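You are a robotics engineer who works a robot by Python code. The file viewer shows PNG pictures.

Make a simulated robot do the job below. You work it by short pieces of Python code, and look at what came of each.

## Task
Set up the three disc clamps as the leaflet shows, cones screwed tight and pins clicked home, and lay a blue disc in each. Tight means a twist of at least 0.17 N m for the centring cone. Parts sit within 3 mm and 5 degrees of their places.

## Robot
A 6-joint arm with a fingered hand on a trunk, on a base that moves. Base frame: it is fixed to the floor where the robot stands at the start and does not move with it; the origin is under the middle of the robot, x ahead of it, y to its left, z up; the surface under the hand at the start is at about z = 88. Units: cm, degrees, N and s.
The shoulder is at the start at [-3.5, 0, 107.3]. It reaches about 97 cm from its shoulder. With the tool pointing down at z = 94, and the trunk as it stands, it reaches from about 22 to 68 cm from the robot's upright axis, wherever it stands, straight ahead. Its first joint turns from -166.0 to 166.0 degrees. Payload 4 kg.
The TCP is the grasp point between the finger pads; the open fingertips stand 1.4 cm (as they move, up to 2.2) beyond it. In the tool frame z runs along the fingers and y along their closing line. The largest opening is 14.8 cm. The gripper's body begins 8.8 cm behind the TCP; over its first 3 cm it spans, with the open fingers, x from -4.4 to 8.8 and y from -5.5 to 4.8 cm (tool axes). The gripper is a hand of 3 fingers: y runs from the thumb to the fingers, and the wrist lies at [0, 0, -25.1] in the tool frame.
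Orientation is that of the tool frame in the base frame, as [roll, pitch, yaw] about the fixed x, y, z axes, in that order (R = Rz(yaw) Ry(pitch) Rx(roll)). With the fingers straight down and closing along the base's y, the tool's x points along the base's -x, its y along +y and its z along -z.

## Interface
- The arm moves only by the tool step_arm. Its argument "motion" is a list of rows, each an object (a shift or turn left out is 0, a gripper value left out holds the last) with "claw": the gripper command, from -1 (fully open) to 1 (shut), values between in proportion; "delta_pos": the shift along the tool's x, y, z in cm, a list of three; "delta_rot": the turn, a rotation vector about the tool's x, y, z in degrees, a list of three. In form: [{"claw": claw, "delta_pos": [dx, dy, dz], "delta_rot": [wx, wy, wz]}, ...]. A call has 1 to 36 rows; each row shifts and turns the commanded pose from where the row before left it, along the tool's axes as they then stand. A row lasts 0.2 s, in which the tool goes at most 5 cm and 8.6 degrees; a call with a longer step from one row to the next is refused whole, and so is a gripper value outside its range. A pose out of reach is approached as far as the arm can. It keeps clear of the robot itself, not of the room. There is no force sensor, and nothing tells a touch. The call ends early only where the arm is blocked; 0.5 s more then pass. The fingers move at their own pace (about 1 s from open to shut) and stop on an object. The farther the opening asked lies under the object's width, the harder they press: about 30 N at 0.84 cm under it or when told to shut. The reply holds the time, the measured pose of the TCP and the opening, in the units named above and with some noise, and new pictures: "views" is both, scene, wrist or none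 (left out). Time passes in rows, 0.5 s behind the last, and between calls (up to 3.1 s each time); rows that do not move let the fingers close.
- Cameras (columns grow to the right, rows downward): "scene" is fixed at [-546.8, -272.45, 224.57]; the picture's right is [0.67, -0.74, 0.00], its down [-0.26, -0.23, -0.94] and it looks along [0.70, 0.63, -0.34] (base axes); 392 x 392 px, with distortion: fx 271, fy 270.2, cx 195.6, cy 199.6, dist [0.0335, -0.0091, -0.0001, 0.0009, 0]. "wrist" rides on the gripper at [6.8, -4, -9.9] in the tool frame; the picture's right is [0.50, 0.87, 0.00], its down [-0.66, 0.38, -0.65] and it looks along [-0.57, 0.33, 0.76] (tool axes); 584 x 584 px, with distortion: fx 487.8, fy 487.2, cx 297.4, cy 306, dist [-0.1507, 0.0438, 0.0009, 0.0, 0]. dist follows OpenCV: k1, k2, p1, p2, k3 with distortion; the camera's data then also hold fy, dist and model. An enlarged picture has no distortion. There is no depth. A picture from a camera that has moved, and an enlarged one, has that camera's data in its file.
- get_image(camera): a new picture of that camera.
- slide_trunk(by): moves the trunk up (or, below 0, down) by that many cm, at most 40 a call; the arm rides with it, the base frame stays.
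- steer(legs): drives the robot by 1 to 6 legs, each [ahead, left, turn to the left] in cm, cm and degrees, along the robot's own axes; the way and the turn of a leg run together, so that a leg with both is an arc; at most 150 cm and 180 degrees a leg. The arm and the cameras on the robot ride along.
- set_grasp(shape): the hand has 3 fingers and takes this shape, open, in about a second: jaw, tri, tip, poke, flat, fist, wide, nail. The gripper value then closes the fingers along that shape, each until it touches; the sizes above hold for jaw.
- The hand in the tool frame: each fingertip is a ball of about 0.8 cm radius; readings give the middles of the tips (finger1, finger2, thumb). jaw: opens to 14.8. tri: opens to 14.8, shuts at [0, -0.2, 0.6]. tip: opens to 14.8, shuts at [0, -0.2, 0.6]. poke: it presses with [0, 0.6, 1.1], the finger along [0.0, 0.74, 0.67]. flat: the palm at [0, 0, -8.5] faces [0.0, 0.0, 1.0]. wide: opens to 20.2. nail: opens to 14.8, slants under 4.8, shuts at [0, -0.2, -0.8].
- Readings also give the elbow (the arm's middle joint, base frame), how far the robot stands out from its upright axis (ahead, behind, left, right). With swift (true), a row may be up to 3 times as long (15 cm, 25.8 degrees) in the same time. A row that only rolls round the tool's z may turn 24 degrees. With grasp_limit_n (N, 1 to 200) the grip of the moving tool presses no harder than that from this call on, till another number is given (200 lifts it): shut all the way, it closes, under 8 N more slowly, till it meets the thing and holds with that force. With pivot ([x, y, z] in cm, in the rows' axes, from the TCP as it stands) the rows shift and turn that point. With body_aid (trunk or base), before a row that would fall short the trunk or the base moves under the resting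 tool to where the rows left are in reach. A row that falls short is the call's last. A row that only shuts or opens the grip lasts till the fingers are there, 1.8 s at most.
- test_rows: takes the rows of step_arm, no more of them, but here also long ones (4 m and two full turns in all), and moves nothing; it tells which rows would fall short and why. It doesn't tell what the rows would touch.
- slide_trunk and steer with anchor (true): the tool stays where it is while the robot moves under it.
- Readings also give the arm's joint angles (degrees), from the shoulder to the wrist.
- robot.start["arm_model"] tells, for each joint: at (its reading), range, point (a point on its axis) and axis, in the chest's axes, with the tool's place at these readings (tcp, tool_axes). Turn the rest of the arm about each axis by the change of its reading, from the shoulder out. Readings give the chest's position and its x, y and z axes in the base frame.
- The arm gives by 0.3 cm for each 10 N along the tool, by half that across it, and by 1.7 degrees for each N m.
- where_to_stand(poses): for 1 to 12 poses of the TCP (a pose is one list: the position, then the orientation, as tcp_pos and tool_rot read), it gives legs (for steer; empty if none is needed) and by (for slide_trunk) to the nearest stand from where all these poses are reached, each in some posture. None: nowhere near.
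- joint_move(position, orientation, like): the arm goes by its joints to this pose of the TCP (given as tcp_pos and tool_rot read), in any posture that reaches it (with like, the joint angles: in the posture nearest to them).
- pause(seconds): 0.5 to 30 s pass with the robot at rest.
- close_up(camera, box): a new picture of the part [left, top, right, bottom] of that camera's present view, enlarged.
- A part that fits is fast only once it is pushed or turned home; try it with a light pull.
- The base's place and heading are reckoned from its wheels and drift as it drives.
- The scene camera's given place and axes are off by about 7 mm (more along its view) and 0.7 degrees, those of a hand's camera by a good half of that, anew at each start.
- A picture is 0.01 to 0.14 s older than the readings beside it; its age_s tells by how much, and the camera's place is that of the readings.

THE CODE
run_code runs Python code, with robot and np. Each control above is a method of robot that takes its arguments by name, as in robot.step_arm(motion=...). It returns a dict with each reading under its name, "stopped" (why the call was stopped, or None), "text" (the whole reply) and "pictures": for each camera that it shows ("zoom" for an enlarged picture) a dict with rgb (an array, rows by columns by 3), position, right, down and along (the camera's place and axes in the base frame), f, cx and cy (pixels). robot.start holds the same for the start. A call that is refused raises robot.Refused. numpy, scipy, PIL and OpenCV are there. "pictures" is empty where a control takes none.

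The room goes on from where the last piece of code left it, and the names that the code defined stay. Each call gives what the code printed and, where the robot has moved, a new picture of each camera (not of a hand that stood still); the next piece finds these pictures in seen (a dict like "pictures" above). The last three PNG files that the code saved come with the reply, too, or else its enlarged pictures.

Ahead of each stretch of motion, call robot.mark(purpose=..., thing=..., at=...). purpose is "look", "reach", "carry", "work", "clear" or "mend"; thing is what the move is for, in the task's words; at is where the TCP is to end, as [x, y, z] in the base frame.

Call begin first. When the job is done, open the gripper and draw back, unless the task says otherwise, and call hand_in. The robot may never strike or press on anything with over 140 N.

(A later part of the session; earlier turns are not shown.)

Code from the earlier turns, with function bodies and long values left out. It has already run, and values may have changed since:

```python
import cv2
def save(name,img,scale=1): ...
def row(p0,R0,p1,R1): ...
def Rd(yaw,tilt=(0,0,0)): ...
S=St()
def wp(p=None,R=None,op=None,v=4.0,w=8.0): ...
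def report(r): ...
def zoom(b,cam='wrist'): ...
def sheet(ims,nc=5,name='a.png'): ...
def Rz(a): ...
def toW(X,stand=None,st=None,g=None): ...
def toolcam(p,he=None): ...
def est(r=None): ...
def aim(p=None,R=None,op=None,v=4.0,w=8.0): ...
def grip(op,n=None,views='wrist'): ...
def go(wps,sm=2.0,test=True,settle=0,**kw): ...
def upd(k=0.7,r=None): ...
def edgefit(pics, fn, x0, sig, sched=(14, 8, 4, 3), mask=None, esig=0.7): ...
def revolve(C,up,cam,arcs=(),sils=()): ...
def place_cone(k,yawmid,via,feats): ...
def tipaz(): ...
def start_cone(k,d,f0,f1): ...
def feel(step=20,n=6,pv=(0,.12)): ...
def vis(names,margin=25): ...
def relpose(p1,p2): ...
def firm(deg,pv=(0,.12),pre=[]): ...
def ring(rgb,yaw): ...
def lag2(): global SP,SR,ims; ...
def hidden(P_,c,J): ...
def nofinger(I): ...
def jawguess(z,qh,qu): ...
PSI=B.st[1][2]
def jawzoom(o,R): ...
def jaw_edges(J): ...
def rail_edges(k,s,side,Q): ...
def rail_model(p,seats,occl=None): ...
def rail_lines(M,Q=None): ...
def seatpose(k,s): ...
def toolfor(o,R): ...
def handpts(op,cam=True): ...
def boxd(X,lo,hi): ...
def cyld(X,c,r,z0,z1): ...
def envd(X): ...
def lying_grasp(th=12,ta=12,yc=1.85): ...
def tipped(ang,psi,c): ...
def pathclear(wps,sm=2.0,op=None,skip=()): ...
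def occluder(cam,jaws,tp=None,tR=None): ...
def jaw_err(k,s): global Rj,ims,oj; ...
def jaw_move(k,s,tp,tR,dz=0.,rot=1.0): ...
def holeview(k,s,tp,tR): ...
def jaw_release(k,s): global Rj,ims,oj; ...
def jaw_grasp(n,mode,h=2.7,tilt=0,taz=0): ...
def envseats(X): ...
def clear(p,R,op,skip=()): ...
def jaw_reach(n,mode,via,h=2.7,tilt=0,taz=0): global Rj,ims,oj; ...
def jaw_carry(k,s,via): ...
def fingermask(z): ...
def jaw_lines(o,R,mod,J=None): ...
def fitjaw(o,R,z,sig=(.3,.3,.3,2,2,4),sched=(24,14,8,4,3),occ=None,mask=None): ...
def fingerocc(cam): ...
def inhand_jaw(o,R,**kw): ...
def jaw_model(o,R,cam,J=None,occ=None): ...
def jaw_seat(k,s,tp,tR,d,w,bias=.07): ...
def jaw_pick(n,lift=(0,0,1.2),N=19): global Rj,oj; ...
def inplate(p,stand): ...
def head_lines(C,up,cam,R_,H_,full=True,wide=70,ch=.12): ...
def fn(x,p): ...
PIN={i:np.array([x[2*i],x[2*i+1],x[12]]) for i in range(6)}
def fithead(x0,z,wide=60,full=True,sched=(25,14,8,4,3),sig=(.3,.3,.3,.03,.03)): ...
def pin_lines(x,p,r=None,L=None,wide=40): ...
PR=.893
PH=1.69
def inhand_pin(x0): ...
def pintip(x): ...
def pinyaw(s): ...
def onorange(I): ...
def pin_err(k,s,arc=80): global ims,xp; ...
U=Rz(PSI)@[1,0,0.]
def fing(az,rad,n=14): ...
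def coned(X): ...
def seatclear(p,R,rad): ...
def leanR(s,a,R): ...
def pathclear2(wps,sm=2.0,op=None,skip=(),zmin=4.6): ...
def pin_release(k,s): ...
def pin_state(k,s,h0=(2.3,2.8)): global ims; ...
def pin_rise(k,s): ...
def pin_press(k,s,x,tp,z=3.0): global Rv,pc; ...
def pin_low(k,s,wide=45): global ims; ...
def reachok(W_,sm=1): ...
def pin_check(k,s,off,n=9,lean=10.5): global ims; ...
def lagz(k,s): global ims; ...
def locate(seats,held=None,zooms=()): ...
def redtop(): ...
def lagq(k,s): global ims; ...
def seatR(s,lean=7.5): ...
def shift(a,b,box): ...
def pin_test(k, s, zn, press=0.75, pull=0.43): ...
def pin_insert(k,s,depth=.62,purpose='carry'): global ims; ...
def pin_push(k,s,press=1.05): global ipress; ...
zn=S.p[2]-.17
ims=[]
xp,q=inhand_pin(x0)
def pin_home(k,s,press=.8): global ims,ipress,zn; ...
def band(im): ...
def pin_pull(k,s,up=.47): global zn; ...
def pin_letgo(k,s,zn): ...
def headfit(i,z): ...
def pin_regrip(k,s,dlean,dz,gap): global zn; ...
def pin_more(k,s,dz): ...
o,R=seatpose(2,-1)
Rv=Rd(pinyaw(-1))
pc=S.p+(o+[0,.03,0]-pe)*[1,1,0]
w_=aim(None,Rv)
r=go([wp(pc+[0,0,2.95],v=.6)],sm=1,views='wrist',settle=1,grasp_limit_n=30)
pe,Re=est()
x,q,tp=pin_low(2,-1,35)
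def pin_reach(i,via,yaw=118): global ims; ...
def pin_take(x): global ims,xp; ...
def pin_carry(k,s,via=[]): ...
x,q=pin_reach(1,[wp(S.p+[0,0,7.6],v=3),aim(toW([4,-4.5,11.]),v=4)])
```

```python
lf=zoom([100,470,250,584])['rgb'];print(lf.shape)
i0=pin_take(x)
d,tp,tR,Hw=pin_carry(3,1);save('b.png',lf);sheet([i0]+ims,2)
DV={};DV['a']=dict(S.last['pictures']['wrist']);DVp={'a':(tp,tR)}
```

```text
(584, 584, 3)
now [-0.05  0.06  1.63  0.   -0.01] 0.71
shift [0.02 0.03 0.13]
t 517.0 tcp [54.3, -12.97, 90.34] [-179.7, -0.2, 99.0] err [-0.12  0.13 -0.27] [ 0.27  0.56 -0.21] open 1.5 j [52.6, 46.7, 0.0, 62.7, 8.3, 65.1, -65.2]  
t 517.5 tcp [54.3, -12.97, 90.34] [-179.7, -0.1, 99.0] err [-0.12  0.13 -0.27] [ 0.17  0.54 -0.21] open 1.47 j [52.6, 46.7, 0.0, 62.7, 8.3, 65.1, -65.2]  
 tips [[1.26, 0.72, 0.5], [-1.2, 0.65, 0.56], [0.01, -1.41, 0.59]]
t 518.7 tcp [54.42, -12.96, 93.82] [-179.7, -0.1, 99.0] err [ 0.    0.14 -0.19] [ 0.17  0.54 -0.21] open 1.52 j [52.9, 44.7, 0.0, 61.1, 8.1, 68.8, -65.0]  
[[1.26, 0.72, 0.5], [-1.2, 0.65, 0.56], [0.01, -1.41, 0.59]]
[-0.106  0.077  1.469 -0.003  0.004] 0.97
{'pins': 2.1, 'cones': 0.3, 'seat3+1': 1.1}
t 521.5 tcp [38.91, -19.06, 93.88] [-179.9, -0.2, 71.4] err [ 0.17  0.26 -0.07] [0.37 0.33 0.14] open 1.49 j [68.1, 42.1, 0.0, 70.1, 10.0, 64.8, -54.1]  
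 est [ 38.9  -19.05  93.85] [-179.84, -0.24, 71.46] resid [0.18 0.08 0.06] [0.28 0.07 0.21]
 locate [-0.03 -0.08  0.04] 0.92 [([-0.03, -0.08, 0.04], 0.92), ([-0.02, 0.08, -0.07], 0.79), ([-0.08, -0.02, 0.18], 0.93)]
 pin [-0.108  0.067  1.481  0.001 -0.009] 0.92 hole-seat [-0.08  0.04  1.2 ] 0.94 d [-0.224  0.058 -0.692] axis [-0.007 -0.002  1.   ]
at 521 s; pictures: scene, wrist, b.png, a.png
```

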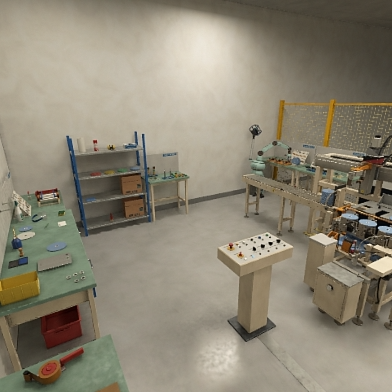

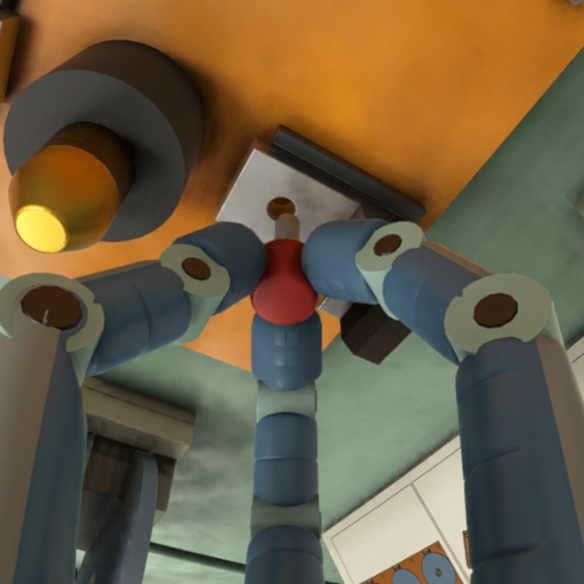

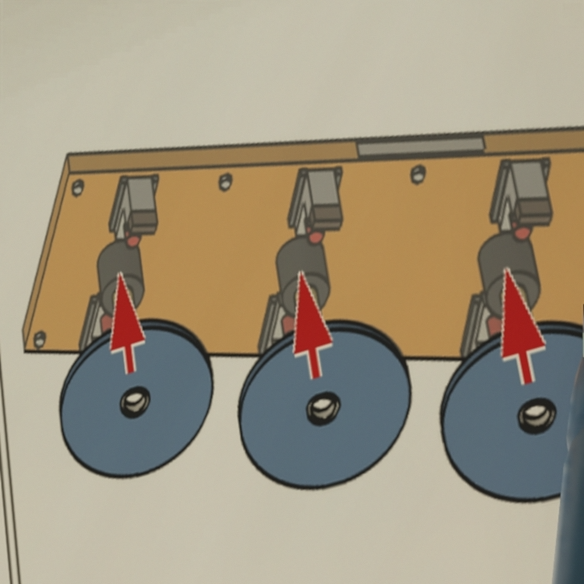

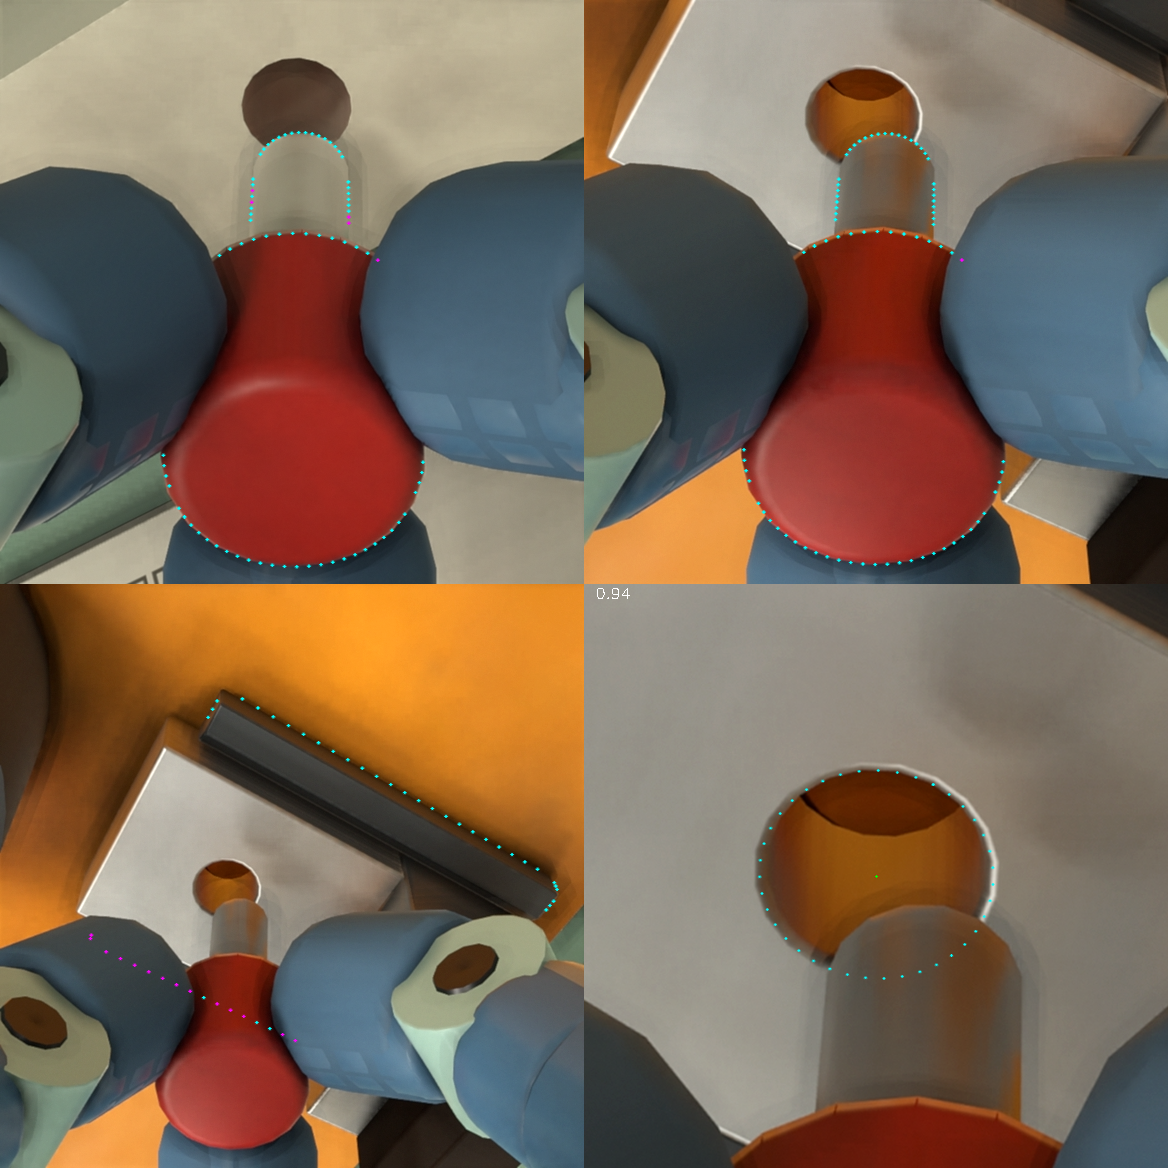

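```python
DV['a_z']=[zoom([40,370,254,584]),zoom([90,440,200,550])]
ok=pin_insert(3,1,depth=.66);print(ok);sheet(ims+[DV['a_z'][0]['rgb']])
```

```text
locate [-0.03 -0.09  0.03] 0.93 [([-0.03, -0.09, 0.03], 0.93), ([0.05, 0.07, -0.04], 0.82), ([-0.08, -0.01, 0.2], 0.95)]
 pin [-0.108  0.067  1.48   0.001 -0.009] 0.94 hole-seat [-0.08  0.04  1.2 ] 0.92 d [-0.224  0.062 -0.685] axis [-0.007 -0.002  1.   ]
t 522.1 tcp [38.55, -19.05, 93.33] [-179.7, 0.2, 71.5] err [-0.02  0.21 -0.2 ] [0.13 0.32 0.24] open 1.49 j [68.1, 41.8, 0.0, 71.2, 9.6, 63.7, -54.0]  
 locate [-0.06 -0.03  0.01] 0.95 [([-0.06, -0.03, 0.01], 0.95), ([-0.05, -0.03, -0.0], 0.94), ([-0.09, 0.04, 0.18], 0.95)]
 pin [-0.108  0.068  1.481 -0.    -0.009] 0.92 hole-seat [-0.07  0.04  1.2 ] 1.0 d [ 0.106 -0.058 -0.234] axis [-0.001  0.004  1.   ]
t 523.3 tcp [38.74, -19.09, 92.51] [-179.7, 0.3, 71.5] err [ 0.09  0.22 -0.13] [0.04 0.35 0.24] open 1.5 j [67.9, 42.6, 0.0, 71.3, 9.6, 62.8, -54.0]  
in hand [-0.091  0.054  1.408  0.042 -0.03 ] 0.92 moved [ 0.02 -0.01 -0.07  0.04 -0.02]
True
at 523 s; pictures: scene, wrist, a.png
```

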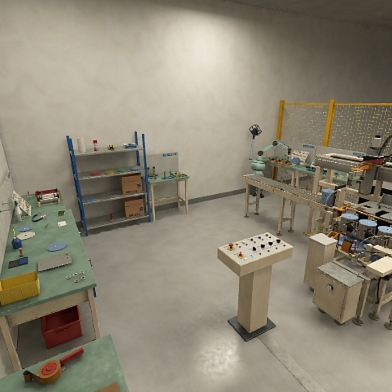

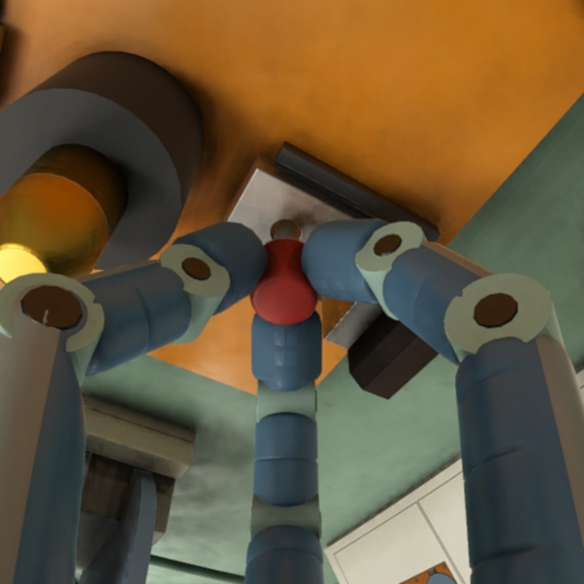

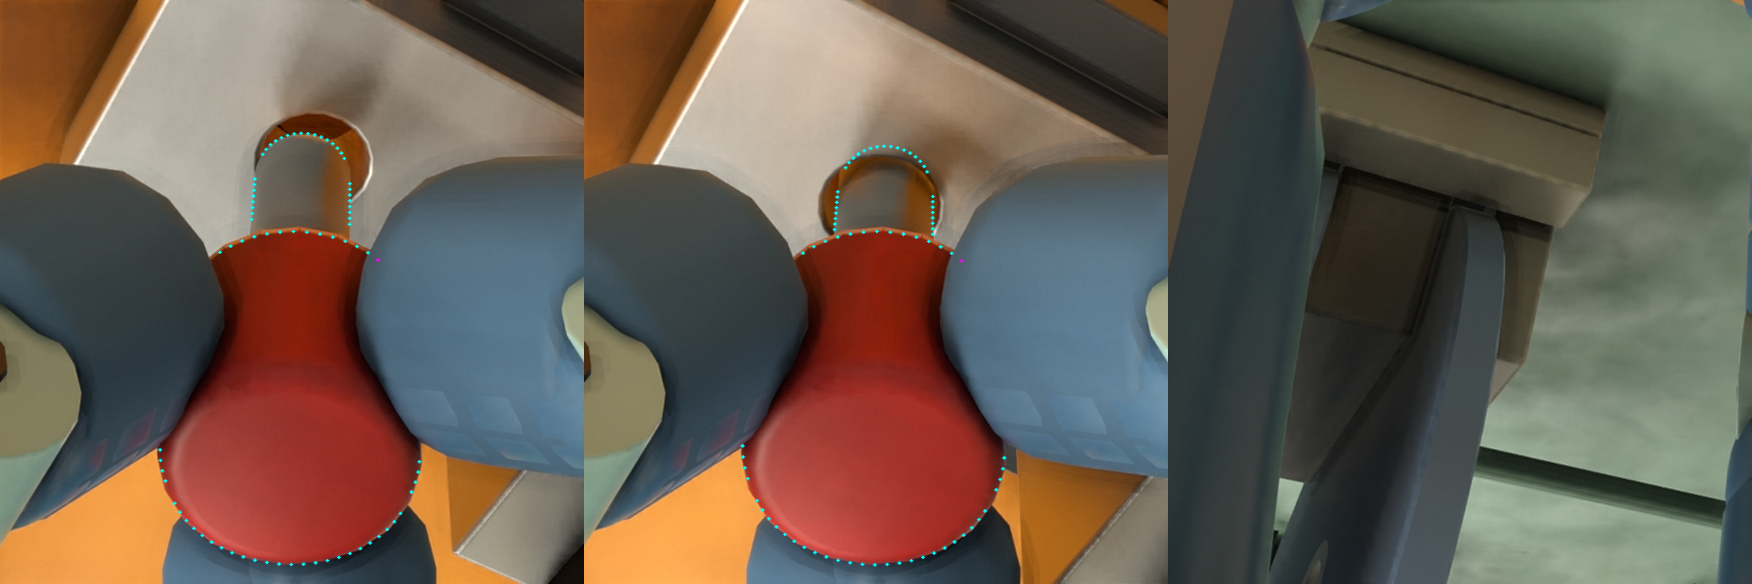

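```python
robot.mark(purpose='work',thing='pin (let go, then press home)',at=(S.p+S.Ep+[0,0,1.9]).tolist())
r=grip(2.25,views='none');assert r['opening']>1.85
x,q,tp=pin_rise(3,1);sheet(ims)
DV['b']=dict(S.last['pictures']['wrist']);DV['b_z']=[zoom([40,370,254,584])]
```

```text
t 524.4 tcp [38.73, -19.1, 92.53] [-179.7, 0.3, 71.5] err [ 0.08  0.21 -0.11] [0.04 0.35 0.24] open 2.31 j [67.9, 42.6, 0.0, 71.3, 9.6, 62.8, -54.0]  
 tips [[1.6, 0.85, 0.64], [-1.6, 0.87, 0.51], [-0.02, -1.77, 0.5]]
t 525.4 tcp [38.57, -19.13, 94.48] [-179.7, 0.3, 71.5] err [-0.08  0.18 -0.11] [0.04 0.35 0.24] open 2.31 j [68.3, 41.3, 0.0, 70.5, 9.5, 64.9, -54.0]  
 est [ 38.59 -19.02  94.5 ] [-179.69, 0.27, 71.48] resid [-0.17  0.04  0.02] [-0.14  0.04  0.17]
 locate [-0.05 -0.04 -0.07] 0.97 [([-0.05, -0.06, -0.11], 0.96), ([-0.05, -0.06, -0.13], 0.96), ([-0.05, -0.04, -0.07], 0.97)]
   [0.02 0.01 2.14] 0.62 [105.  34.  28.]
   [-0.09 -0.01  2.9 ] 0.42 [107.  31.  26.]
head bottom [0.02 0.01 2.14] 0.62 tcp [-0.21  0.18  6.24]
at 525 s; pictures: scene, wrist, a.png
```

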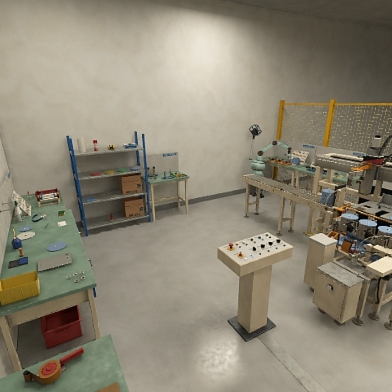

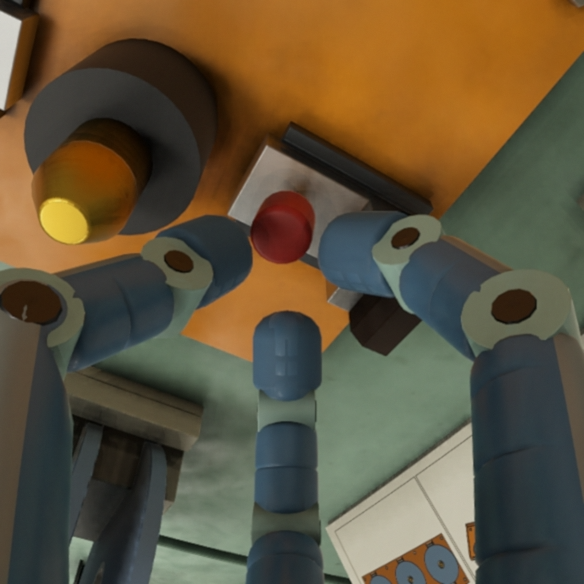

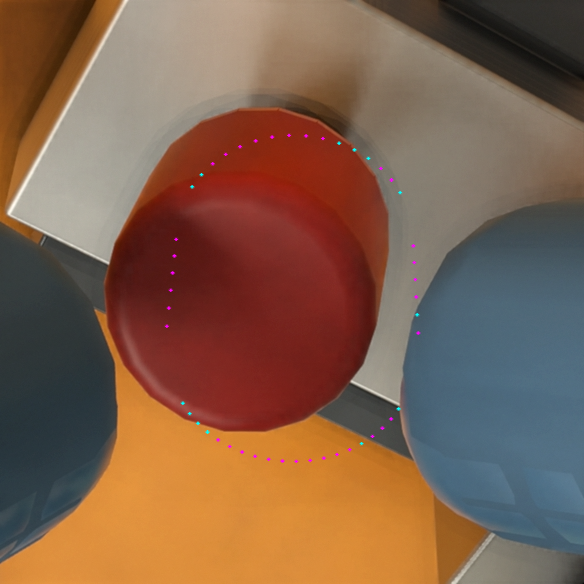

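```python
o,R=seatpose(3,1);ims=[]
tp,tR,q2=locate([(a,b) for a in(1,2,3) for b in(1,-1)],None,[(o+R@[1,0,0],4.5)]);ims=[]
z=toolcam(zoom([225,170,345,290]))
def fn(x,p):
    up=np.array([x[3],x[4],1.]);return revolve(tR.T@(o+x[:3]-tp),tR.T@(up/np.linalg.norm(up)),p['position'],arcs=[(PR,0,-70,70,20),(PR-.05,PH-.05,85,275,36)],sils=[(PR,0,PR,PH,.1,.8,6)])
C=[]
for tx,ty in((-.2,.15),(-.25,.25),(-.15,.25),(-.25,.1)):
    x0=np.array([tx*1.6,ty*1.6,2.8,tx,ty]);x,q,oo=edgefit(z,fn,x0,[.3,.3,.3,.1,.1],sched=(30,20,12,8,4,3));C.append((q,x,oo[0]));print(x.round(2),round(q,2))
q,x,im=max(C,key=lambda t:t[0]);up=np.r_[x[3:],1];up/=np.linalg.norm(up);print('tilt',np.degrees(np.arccos(up[2])),'axis at jaw top',x[:3]-up*(x[2]-1.2)/up[2],'tip',x[:3]-2.33*up);sheet([im])
```

```text
locate [-0.05 -0.05 -0.11] 0.95 [([-0.05, -0.05, -0.11], 0.95), ([-0.05, -0.06, -0.12], 0.95), ([-0.05, -0.04, -0.07], 0.94)]
[-0.3   0.5   2.93 -0.12  0.21] 0.81
[-0.3   0.51  2.94 -0.12  0.21] 0.82
[-0.3   0.51  2.94 -0.12  0.21] 0.79
[-0.2   0.05  2.96 -0.36  0.16] 0.47
tilt 13.84588015692566 axis at jaw top [-0.08595681  0.1344226   1.2       ] tip [-0.02319267  0.02277025  0.68033093]
at 525 s; pictures: a.png
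```

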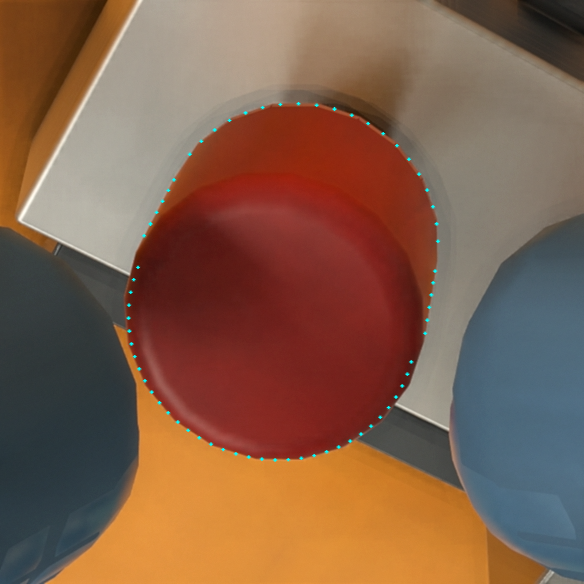

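```python
xl=x.copy();Rp=Rz(-PSI);hb=Rp@xl[:3]+[5.8,0,0];upP=Rp@up;print(hb,upP)
def headd(X):
    Y=X-hb;h=Y@upP;rr=np.linalg.norm(Y-np.outer(h,upP),axis=1);return np.hypot(np.maximum(rr-.773,0),np.maximum(np.maximum(.12-h,h-1.57),0))-.12
def cage(p,R,rad):
    out={}
    for nm,az in(('t',-90),('f1',30),('f2',150)):
        Pn,Rr=fing(az,rad);X=p+Pn@R.T
        for k,dd in dict(sp=cyld(X,[0,0],2.5,0,3.6),cone=coned(X),step=boxd(X,[8,-1.5,0],[10.3,1.5,3.6]),pad=boxd(X,[8.95,-1.5,3.6],[10.3,1.5,5]),head=headd(X)).items():
            v=(dd-Rr).min()
            if v<.4: out[nm+k]=round(float(v),2)
    return out
hc=hb+upP*1.2
for yw in(90,75,60,105,120):
    for f in(1,.7):
        p_=np.r_[[5.8,0]+f*(hc[:2]-[5.8,0]),4.6];print(yw,f,cage(p_,Rd(yw),2.45),'| end',{k:v for k,v in cage(np.array([5.8,0,4.0]),Rd(yw),1.95).items() if 'head' not in k})
```

```text
[5.35577598 0.38657824 2.94262803] [-0.17808756  0.15985803  0.97094296]
90 1 {'tsp': -0.35, 'tcone': -0.51} | end {'tsp': 0.15, 'tcone': 0.03, 'f1step': 0.18, 'f2step': 0.18}
90 0.7 {'tsp': -0.28, 'tcone': -0.38, 'thead': 0.27} | end {'tsp': 0.15, 'tcone': 0.03, 'f1step': 0.18, 'f2step': 0.18}
75 1 {'tsp': -0.21, 'tcone': 0.02} | end {'tsp': 0.26, 'tcone': 0.33, 'f1step': -0.27, 'f1pad': 0.2}
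75 0.7 {'tsp': -0.13, 'tcone': 0.07, 'thead': 0.22, 'f1step': 0.25} | end {'tsp': 0.26, 'tcone': 0.33, 'f1step': -0.27, 'f1pad': 0.2}
60 1 {'tsp': 0.16, 'f1step': -0.02, 'f1pad': 0.29} | end {'f1step': -0.57, 'f1pad': -0.33}
60 0.7 {'tsp': 0.23, 'thead': 0.19, 'f1step': -0.2, 'f1pad': 0.05} | end {'f1step': -0.57, 'f1pad': -0.33}
105 1 {'tsp': -0.34, 'tcone': -0.47, 'f2step': 0.25} | end {'tsp': 0.26, 'tcone': 0.33, 'f2step': -0.27, 'f2pad': 0.2}
105 0.7 {'tsp': -0.24, 'tcone': -0.25, 'thead': 0.34, 'f1head': 0.38, 'f2step': 0.08} | end {'tsp': 0.26, 'tcone': 0.33, 'f2step': -0.27, 'f2pad': 0.2}
120 1 {'tsp': -0.17, 'tcone': 0.13, 'f2step': -0.07, 'f2pad': 0.14} | end {'f2step': -0.57, 'f2pad': -0.33}
120 0.7 {'tsp': -0.0, 'tcone': 0.38, 'f1head': 0.3, 'f2step': -0.21, 'f2pad': -0.04} | end {'f2step': -0.57, 'f2pad': -0.33}
at 525 s; pictures: none, as the robot has not moved
```

```python
off=tp-S.p   # true minus commanded
A=toW(np.r_[np.array([5.8,-21])+.75*(hc[:2]-[5.8,0]),4.85]);Bc=o+[-.04,.04,4.5];dRy=Rz(-14)@S.R;R0=S.R.copy()
robot.mark(purpose='mend',thing='pin (stand it upright)',at=Bc.tolist())
r=go([wp(np.r_[(A-off)[:2],S.p[2]-.1],dRy,v=1),wp(A-off,v=.8)],sm=1,views='wrist');i0=zoom([215,180,375,340])['rgb']
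r=go([wp(Bc-off,Rz(-5)@R0,op=1.75,v=.3)],sm=1,views='wrist',settle=1);i1=zoom([215,180,375,340])['rgb'];print(r['fingertips']);sheet([i0,i1])
```

```text
t 526.8 tcp [38.6, -18.63, 93.13] [-179.7, 0.3, 57.6] err [ 0.07  0.27 -0.11] [0.12 0.34 0.34] open 2.31 j [68.0, 41.5, 0.0, 72.4, 9.6, 62.9, -40.3]  
t 527.9 tcp [38.76, -19.27, 92.8] [-179.5, 0.2, 66.4] err [-0.06  0.17 -0.09] [0.24 0.49 0.13] open 2.04 j [67.9, 42.9, 0.0, 70.4, 9.5, 63.6, -48.7]  
[[1.11, 0.84, 0.37], [-1.1, 0.59, 0.36], [0.06, -1.58, 0.43]]
at 528 s; pictures: scene, wrist, a.png
```

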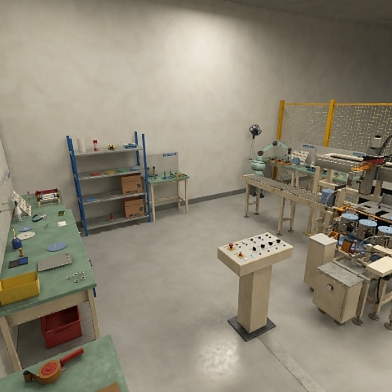

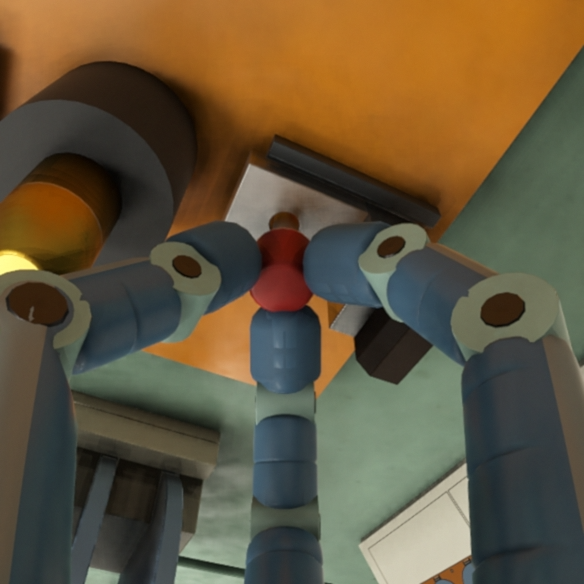

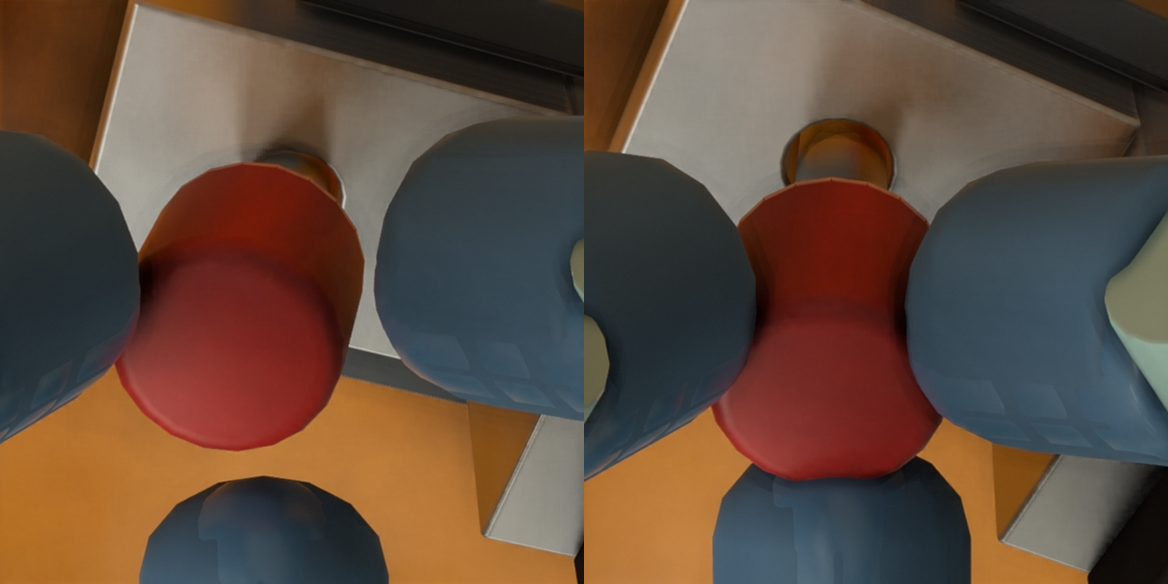

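```python
def pin_free(k,s,x0):
    global ims
    o,R=seatpose(k,s);ims=[];tp,tR,q2=locate([(a,b) for a in(1,2,3) for b in(1,-1)],None,[(o+R@[1,0,0],4.5)]);ims=[]
    z=toolcam(zoom([215,180,365,330]))
    def fn(x,p):
        up=np.array([x[3],x[4],1.]);return revolve(tR.T@(o+x[:3]-tp),tR.T@(up/np.linalg.norm(up)),p['position'],arcs=[(PR,0,-55,55,20),(PR-.05,PH-.05,115,245,26)],sils=[(PR,0,PR,PH,.1,.8,4)])
    C=[edgefit(z,fn,np.array(x0,float)+[0,0,dz,0,0],[.15,.15,.3,.06,.06],sched=(20,12,8,4,3)) for dz in(0,-.25,.2)];print([(c[0].round(2).tolist(),round(c[1],2)) for c in C])
    x,q,oo=max(C,key=lambda c:c[1]);ims=[oo[0]];print('tcp',(tp-o).round(2));return x,q,tp
x,q,tp=pin_free(3,1,[0,0,2.8,0,0]);sheet(ims)
```

```text
locate [-0.01  0.   -0.03] 0.91 [([-0.01, 0.01, -0.0], 0.9), ([-0.01, 0.0, -0.03], 0.91), ([-0.02, 0.03, 0.04], 0.87)]
[([-0.03, -0.05, 2.66, 0.01, -0.01], 0.87), ([-0.03, -0.07, 2.63, 0.01, -0.02], 0.8), ([-0.03, -0.04, 2.69, 0.01, -0.0], 0.85)]
tcp [0.05 0.02 4.58]
at 528 s; pictures: a.png
```

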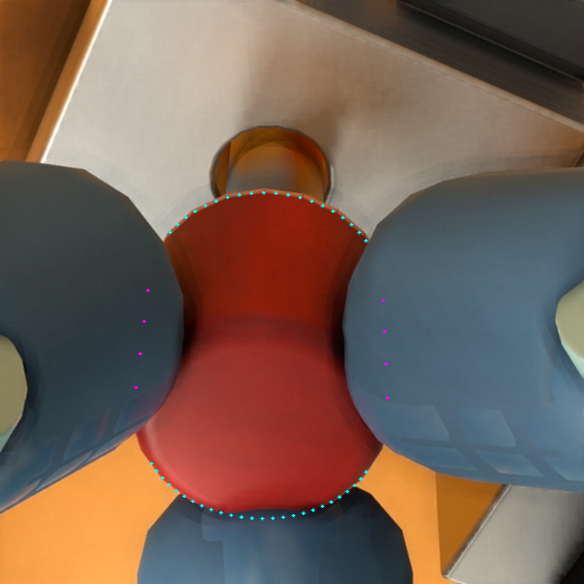

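```python
robot.mark(purpose='work',thing='pin (press home)',at=(o+[0,0,4.0]).tolist())
r=go([wp(S.p+[-.03,0,-.68],v=.5)],sm=1,views='wrist');x,q,tp=pin_free(3,1,[0,0,2.1,0,0]);i0=ims[0];print(r['fingertips'])
assert x[2]<2.35
r=go([wp(S.p+[0,0,.15],op=2.2,v=.15),wp(S.p+[0,0,x[2]+3.4-(tp-o)[2]],v=1.3)],sm=1,views='wrist');pe,Re=upd()
x,q,tp,tR=pin_state(3,1,h0=(x[2],));print((tp-o).round(2));sheet([i0]+ims)
```

```text
t 529.0 tcp [38.67, -19.24, 92.06] [-179.6, 0.2, 66.4] err [-0.12  0.2  -0.15] [0.2  0.4  0.14] open 1.97 j [67.9, 43.2, 0.0, 71.0, 9.7, 62.6, -48.9]  
 locate [ 0.01 -0.02  0.04] 0.94 [([0.01, -0.02, 0.06], 0.91), ([0.01, -0.02, 0.04], 0.94), ([0.01, -0.0, 0.1], 0.94)]
[([-0.09, -0.05, 2.01, -0.02, -0.01], 0.86), ([-0.09, -0.07, 1.97, -0.02, -0.02], 0.84), ([-0.1, -0.04, 2.03, -0.02, 0.01], 0.86)]
tcp [-0.03  0.03  3.95]
[[1.22, 0.67, 0.45], [-1.1, 0.59, 0.36], [0.03, -1.61, 0.44]]
t 530.3 tcp [38.74, -19.34, 93.63] [-179.6, 0.4, 66.3] err [-0.05  0.1  -0.05] [0.02 0.48 0.03] open 2.13 j [68.0, 42.3, 0.0, 70.1, 9.5, 64.4, -48.7]  
 est [ 38.81 -19.21  93.58] [-179.61, 0.26, 66.34] resid [ 0.03 -0.04  0.01] [-0.04  0.08 -0.01]
 locate [-0.04 -0.04 -0.03] 0.99 [([-0.04, -0.04, -0.03], 0.99), ([-0.04, -0.06, -0.06], 0.97), ([-0.04, -0.02, 0.03], 0.93)]
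   [-0.09 -0.    2.  ] 0.65 [100.  30.  25.]
[ 0.03 -0.01  5.37]
at 530 s; pictures: scene, wrist, a.png
```

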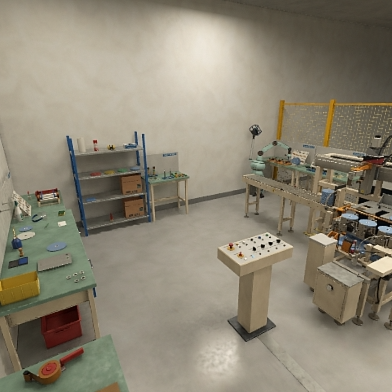

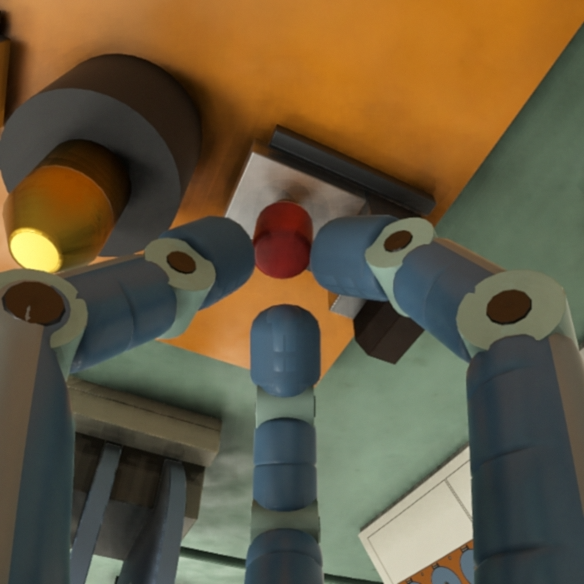

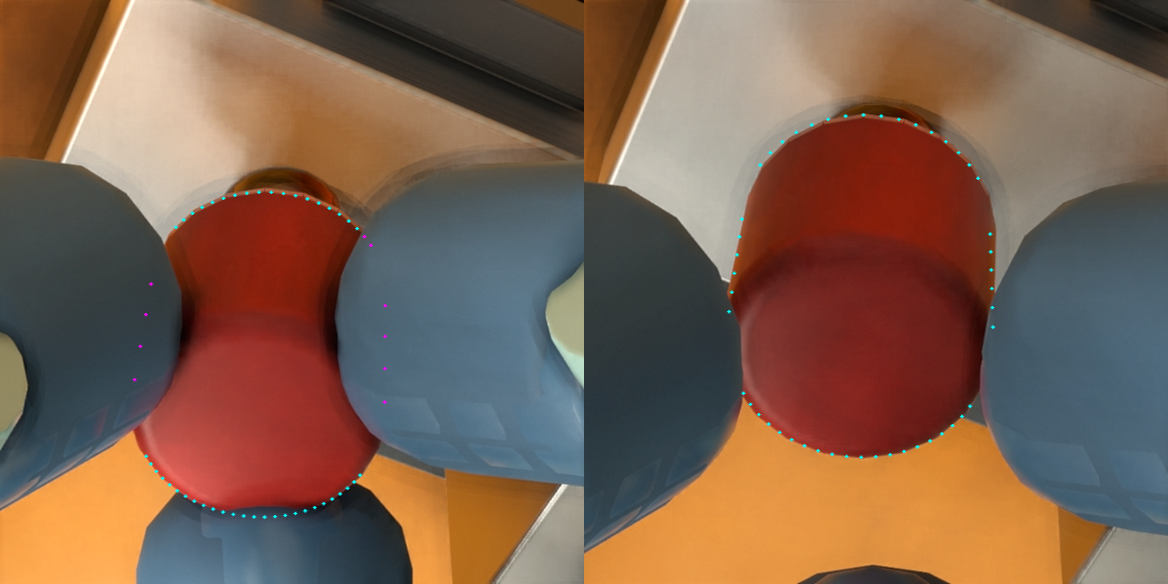

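```python
DV['c']=dict(S.last['pictures']['wrist']);DVp['c']=(tp,tR);DV['c_z']=[zoom([40,370,254,584])]
x,q,tp=pin_press(3,1,x,tp,z=2.9);sheet(ims)
```

```text
t 531.7 tcp [38.64, -19.2, 93.57] [-179.6, 0.3, 66.3] err [-0.07  0.24 -0.11] [0.11 0.44 0.03] open 0.35 j [68.1, 42.4, 0.0, 70.0, 9.5, 64.4, -48.8]  
t 533.4 tcp [38.88, -19.15, 92.01] [179.9, 0.3, 66.4] err [0.17 0.29 0.8 ] [-0.09 -0.02  0.14] open 0.72 j [67.9, 43.2, 0.0, 71.1, 10.0, 62.2, -49.2]  
[[0.69, 0.5, 0.3], [-0.87, 0.49, 0.56], [-0.03, -0.93, 0.54]] give [0.11 0.01 0.95] z 3.88
 locate [ 0.    0.02 -0.  ] 0.94 [([0.0, 0.02, -0.0], 0.94), ([0.0, 0.01, -0.03], 0.92), ([-0.0, 0.05, 0.07], 0.92)]
head bottom [-0.01 -0.    1.23] 0.92
tcp [0.08 0.08 3.87]
at 533 s; pictures: scene, wrist, a.png
```

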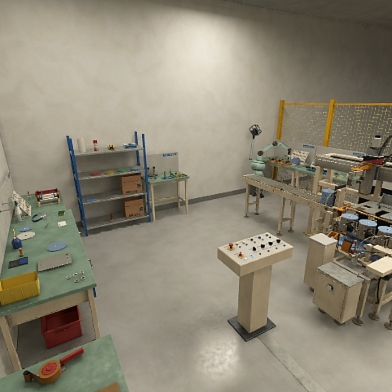

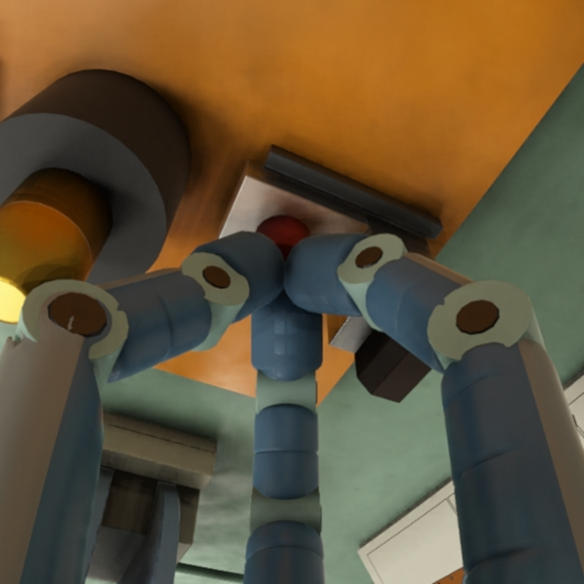

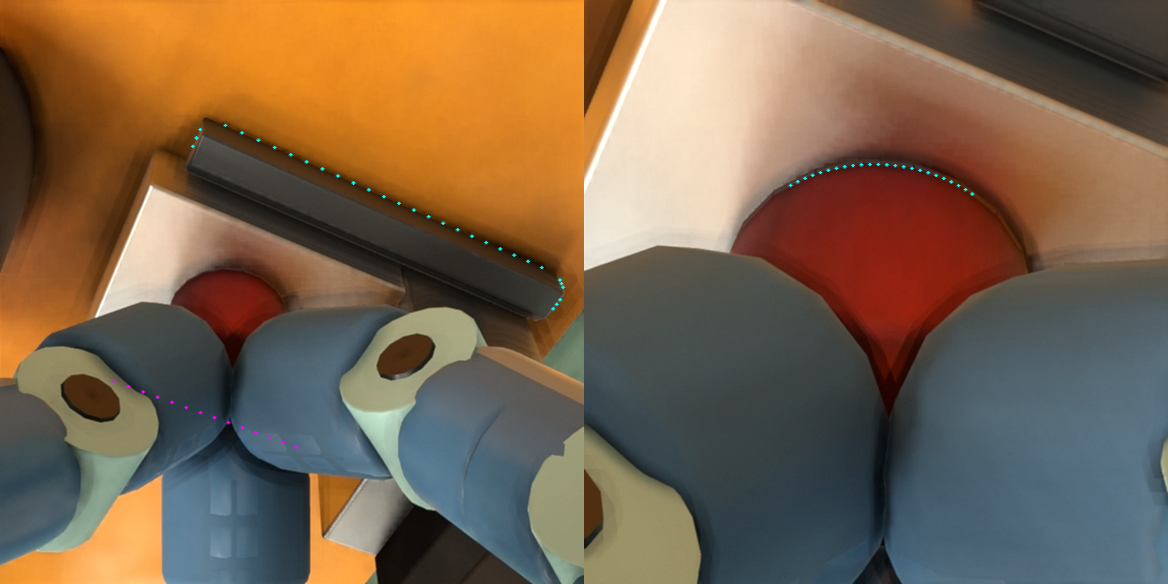

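```python
def pin_check(k,s,off,n=9,lean=9.,pull=.3):
    global ims,zn,ipress
    o,R=seatpose(k,s);Rl=leanR(s,lean,aim(None,Rd(pinyaw(s)))['R']);pl=pc+off+.05*s*U
    robot.mark(purpose='work',thing='pin (check with a light pull)',at=(o+[0,0,2.95]).tolist())
    r=go([wp(pc+[0,0,4.2],v=1.2),wp(pl+[0,0,4.25],Rl,op=1.7),wp(pl+[0,0,2.88],v=.8)],sm=1,views='none');pe,Re=est();print(r['fingertips'],'give',(pe-(S.p+S.Ep)).round(2),'z',round(pe[2]-o[2],2))
    r=grip(None,n);ipress=zoom([200,140,380,320])['rgb'];pe,Re=est();g0=(pe-S.p-S.Ep)[2];print('give',round(g0,2),band(ipress));zn=S.p[2]
    return pin_more(k,s,pull+min(g0,.1))
g=pin_check(3,1,np.array([-.02,-.04,0]))
```

```text
t 535.1 tcp [38.87, -19.28, 91.85] [-171.4, 0.3, 71.3] err [0.13 0.21 0.66] [-0.23  0.06  0.12] open 1.77 j [65.4, 47.8, 0.0, 62.2, 2.5, 71.6, -48.1]  
[[0.87, 0.38, 0.09], [-1.36, 0.8, 0.59], [-0.05, -1.64, 0.65]] give [ 0.06 -0.1   0.78] z 3.68
t 536.0 tcp [38.9, -19.12, 91.9] [-171.5, 0.2, 71.3] err [0.16 0.37 0.71] [-0.17 -0.06  0.12] open 0.87 j [65.3, 47.8, 0.0, 62.3, 2.6, 71.6, -48.1]  
 tips [[0.81, 0.31, 0.04], [-1.17, 0.63, 0.64], [0.02, -1.06, 0.61]]
give 0.76 (269, [148, 145, 140, 126, 108, 92, 77, 62])
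t 537.3 tcp [38.73, -19.34, 92.1] [-171.3, 0.3, 71.3] err [-0.01  0.15  0.51] [-0.2   0.16  0.12] open 0.76 j [65.4, 47.7, 0.0, 62.3, 2.3, 71.6, -48.1]  
give 0.56 z 3.87 jaw (array([22, -8]), 0.99) head (array([17, -5]), 0.96) (268, [138, 133, 124, 120, 113, 105, 83, 59])
at 537 s; pictures: scene, wrist, a.png
```

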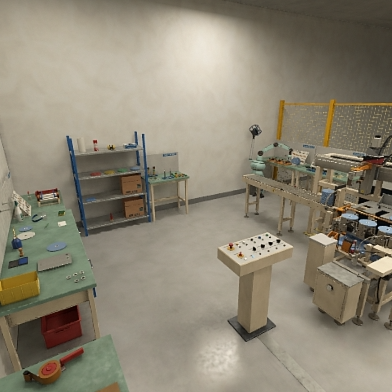

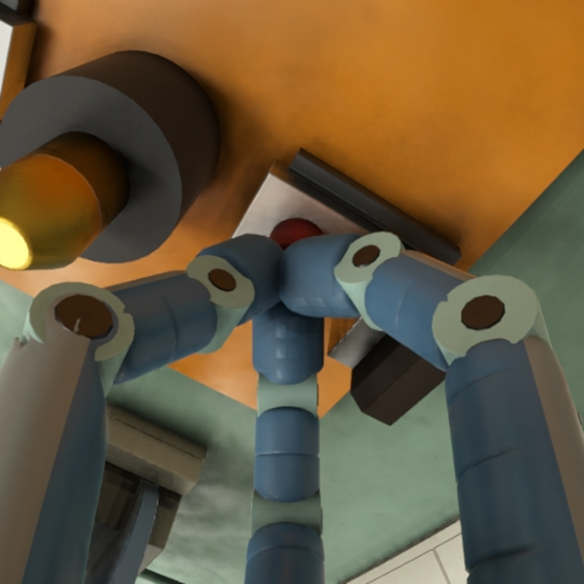

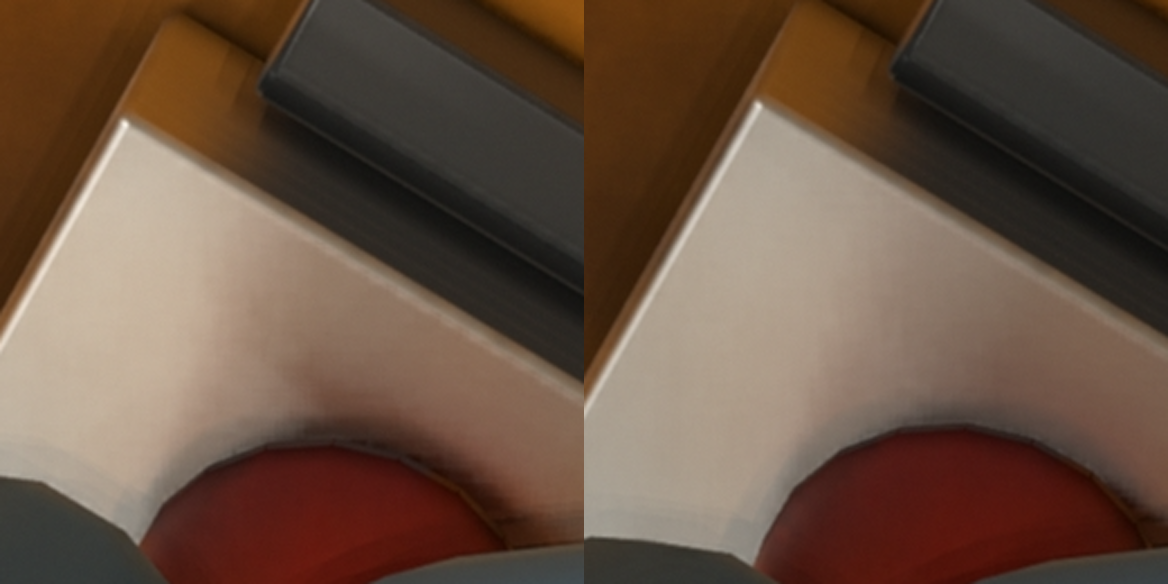

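```python
def pin_check2(k,s,Rl,n=9,pull=.3):
    global ims,zn,ipress
    o,R=seatpose(k,s);robot.mark(purpose='work',thing='pin (check with a light pull)',at=(o+[0,0,2.95]).tolist())
    r=go([wp(pc+[0,0,4.3],v=1.2),wp(pc+[0,0,4.6],Rl,op=1.8,v=.3)],sm=1,views='wrist',settle=1);print(r['fingertips']);x,q,tp=pin_low(k,s,35);X=o+.04*s*U;print((tp-o).round(2))
    p1=S.p+(X-tp)*[.7,.7,1]
    r=go([wp(p1+[0,0,3.9],v=.8),wp(p1+[0,0,2.88],v=.7)],sm=1,views='none');pe,Re=est();g0=(pe-S.p-S.Ep)[2];print(r['fingertips'],'give',round(g0,2),'z',round(pe[2]-o[2],2));assert g0<.3
    r=grip(None,n);ipress=zoom([200,140,380,320])['rgb'];pe,Re=est();g0=(pe-S.p-S.Ep)[2];print('give',round(g0,2),band(ipress));zn=S.p[2]
    return pin_more(k,s,pull+np.clip(g0,-.05,.12))
g=pin_check2(3,1,S.R.copy())
```

```text
t 538.4 tcp [38.55, -19.23, 92.78] [-171.2, 0.1, 71.3] err [-0.16  0.21 -0.13] [0.02 0.19 0.12] open 1.67 j [65.5, 47.1, 0.0, 62.0, 2.3, 72.8, -48.1]  
[[1.39, 0.9, 0.56], [-1.41, 0.82, 0.58], [0.06, -1.71, 0.55]]
 locate [ 0.02 -0.03 -0.06] 0.93 [([0.03, -0.02, -0.05], 0.91), ([0.02, -0.03, -0.06], 0.93), ([0.02, -0.02, -0.04], 0.91)]
head bottom [ 0.02 -0.    1.19] 0.54
[-0.09 -0.01  4.55]
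t 539.5 tcp [38.82, -19.19, 91.2] [-171.2, 0.1, 71.3] err [ 0.02  0.25 -0.04] [0.02 0.19 0.12] open 1.73 j [65.2, 48.1, 0.0, 62.9, 2.4, 71.0, -47.9]  
[[1.39, 0.9, 0.56], [-1.38, 0.92, 0.53], [0.06, -1.71, 0.55]] give 0.01 z 2.96
t 540.6 tcp [38.81, -19.18, 91.17] [-171.3, 0.1, 71.3] err [ 0.01  0.26 -0.07] [-0.01  0.09  0.12] open 1.25 j [65.3, 47.9, 0.0, 63.2, 2.4, 70.7, -48.0]  
 tips [[1.28, 0.78, 0.57], [-1.25, 0.69, 0.58], [0.02, -1.37, 0.6]]
give -0.03 (319, [93, 88, 80, 70, 61, 49, 42, 42])
t 541.6 tcp [38.79, -19.18, 91.19] [-171.3, 0.1, 71.3] err [-0.01  0.26 -0.32] [-0.01  0.09  0.12] open 1.28 j [65.3, 47.9, 0.0, 63.3, 2.4, 70.7, -48.0]  
give -0.31 z 2.92 jaw (array([3, 0]), 0.99) head (array([3, 0]), 0.97) (320, [102, 98, 87, 76, 67, 54, 48, 45])
at 542 s; pictures: scene, wrist, a.png
```

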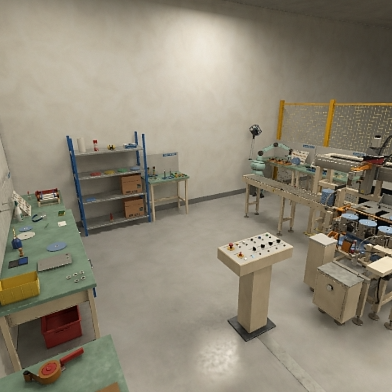

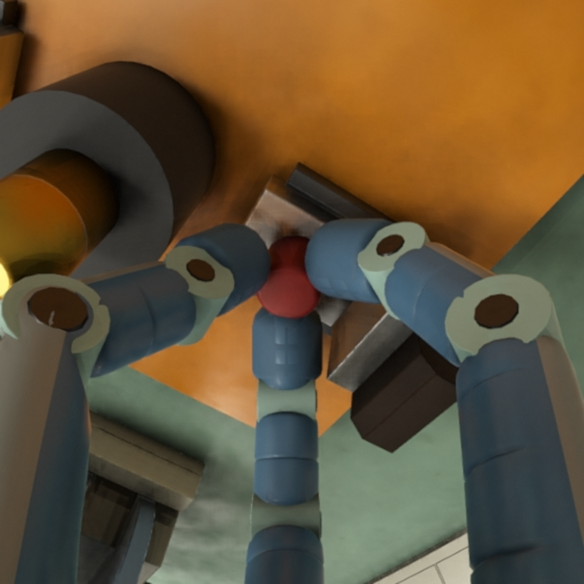

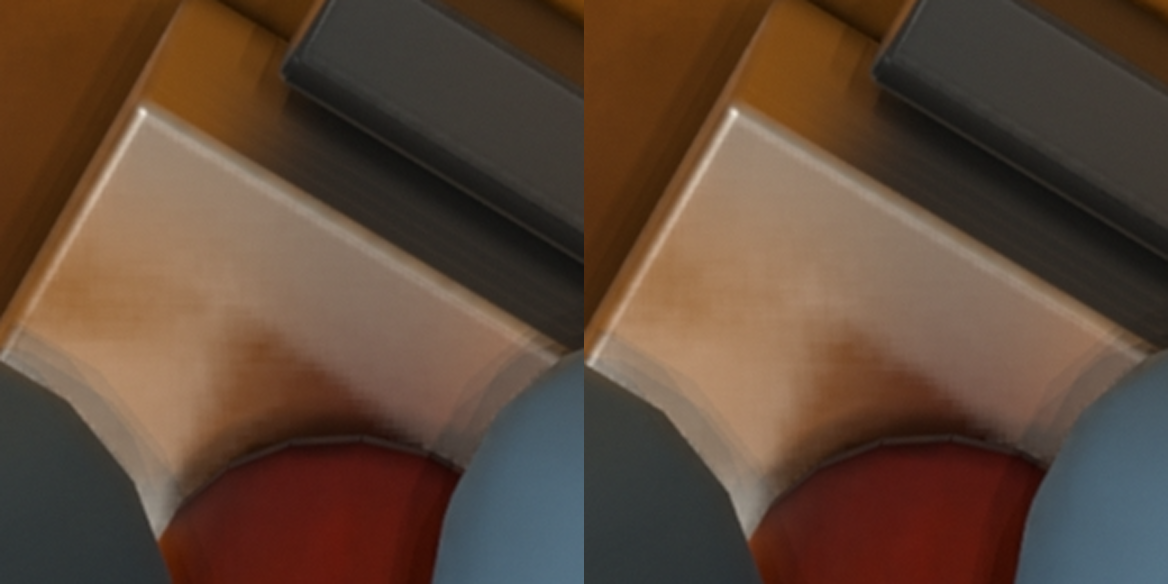

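```python
def pin_reach(i,via,yaw=118,h=1.68):
    global ims
    R=Rd(PSI+yaw);X=toW(PIN[i])+[0,0,h]
    W_=via+[aim(X+[0,0,6],R,op=2.4),aim(X,R,v=1.5)];c=pathclear2(W_,skip=('pins',));print(c);assert min(list(c.values())+[9])>-.05
    robot.mark(purpose='reach',thing='pin',at=X.tolist())
    r=go(W_,sm=1.5,views='wrist',settle=2);pe,Re=upd()
    x,q,o=headfit(i,toolcam(zoom([215,190,355,330])));ims=[o[0]];return x,q
via=pin_letgo(3,1,zn)
x,q=pin_reach(0,via,yaw=100);sheet(ims)
```

```text
t 542.8 tcp [38.74, -19.19, 91.04] [-171.2, 0.1, 71.3] err [-0.06  0.25 -0.2 ] [0.02 0.19 0.12] open 1.99 j [65.2, 48.1, 0.0, 63.1, 2.4, 70.8, -47.9]  
{'cones': 0.8, 'seat3+1': 1.0}
t 545.9 tcp [52.88, -16.73, 90.53] [179.9, 0.0, 81.3] err [-0.14  0.22 -0.26] [0.15 0.25 0.13] open 2.35 j [55.6, 51.4, 0.0, 54.1, 8.7, 69.1, -50.1]  
 est [ 53.   -16.79  90.54] [179.87, -0.03, 81.33] resid [-0.03 -0.08 -0.16] [ 0.01 -0.13  0.07]
head [0.02 0.04 1.62 0.   0.  ] 0.88 exp [0.09 0.01 1.62]
at 546 s; pictures: scene, wrist, a.png
```

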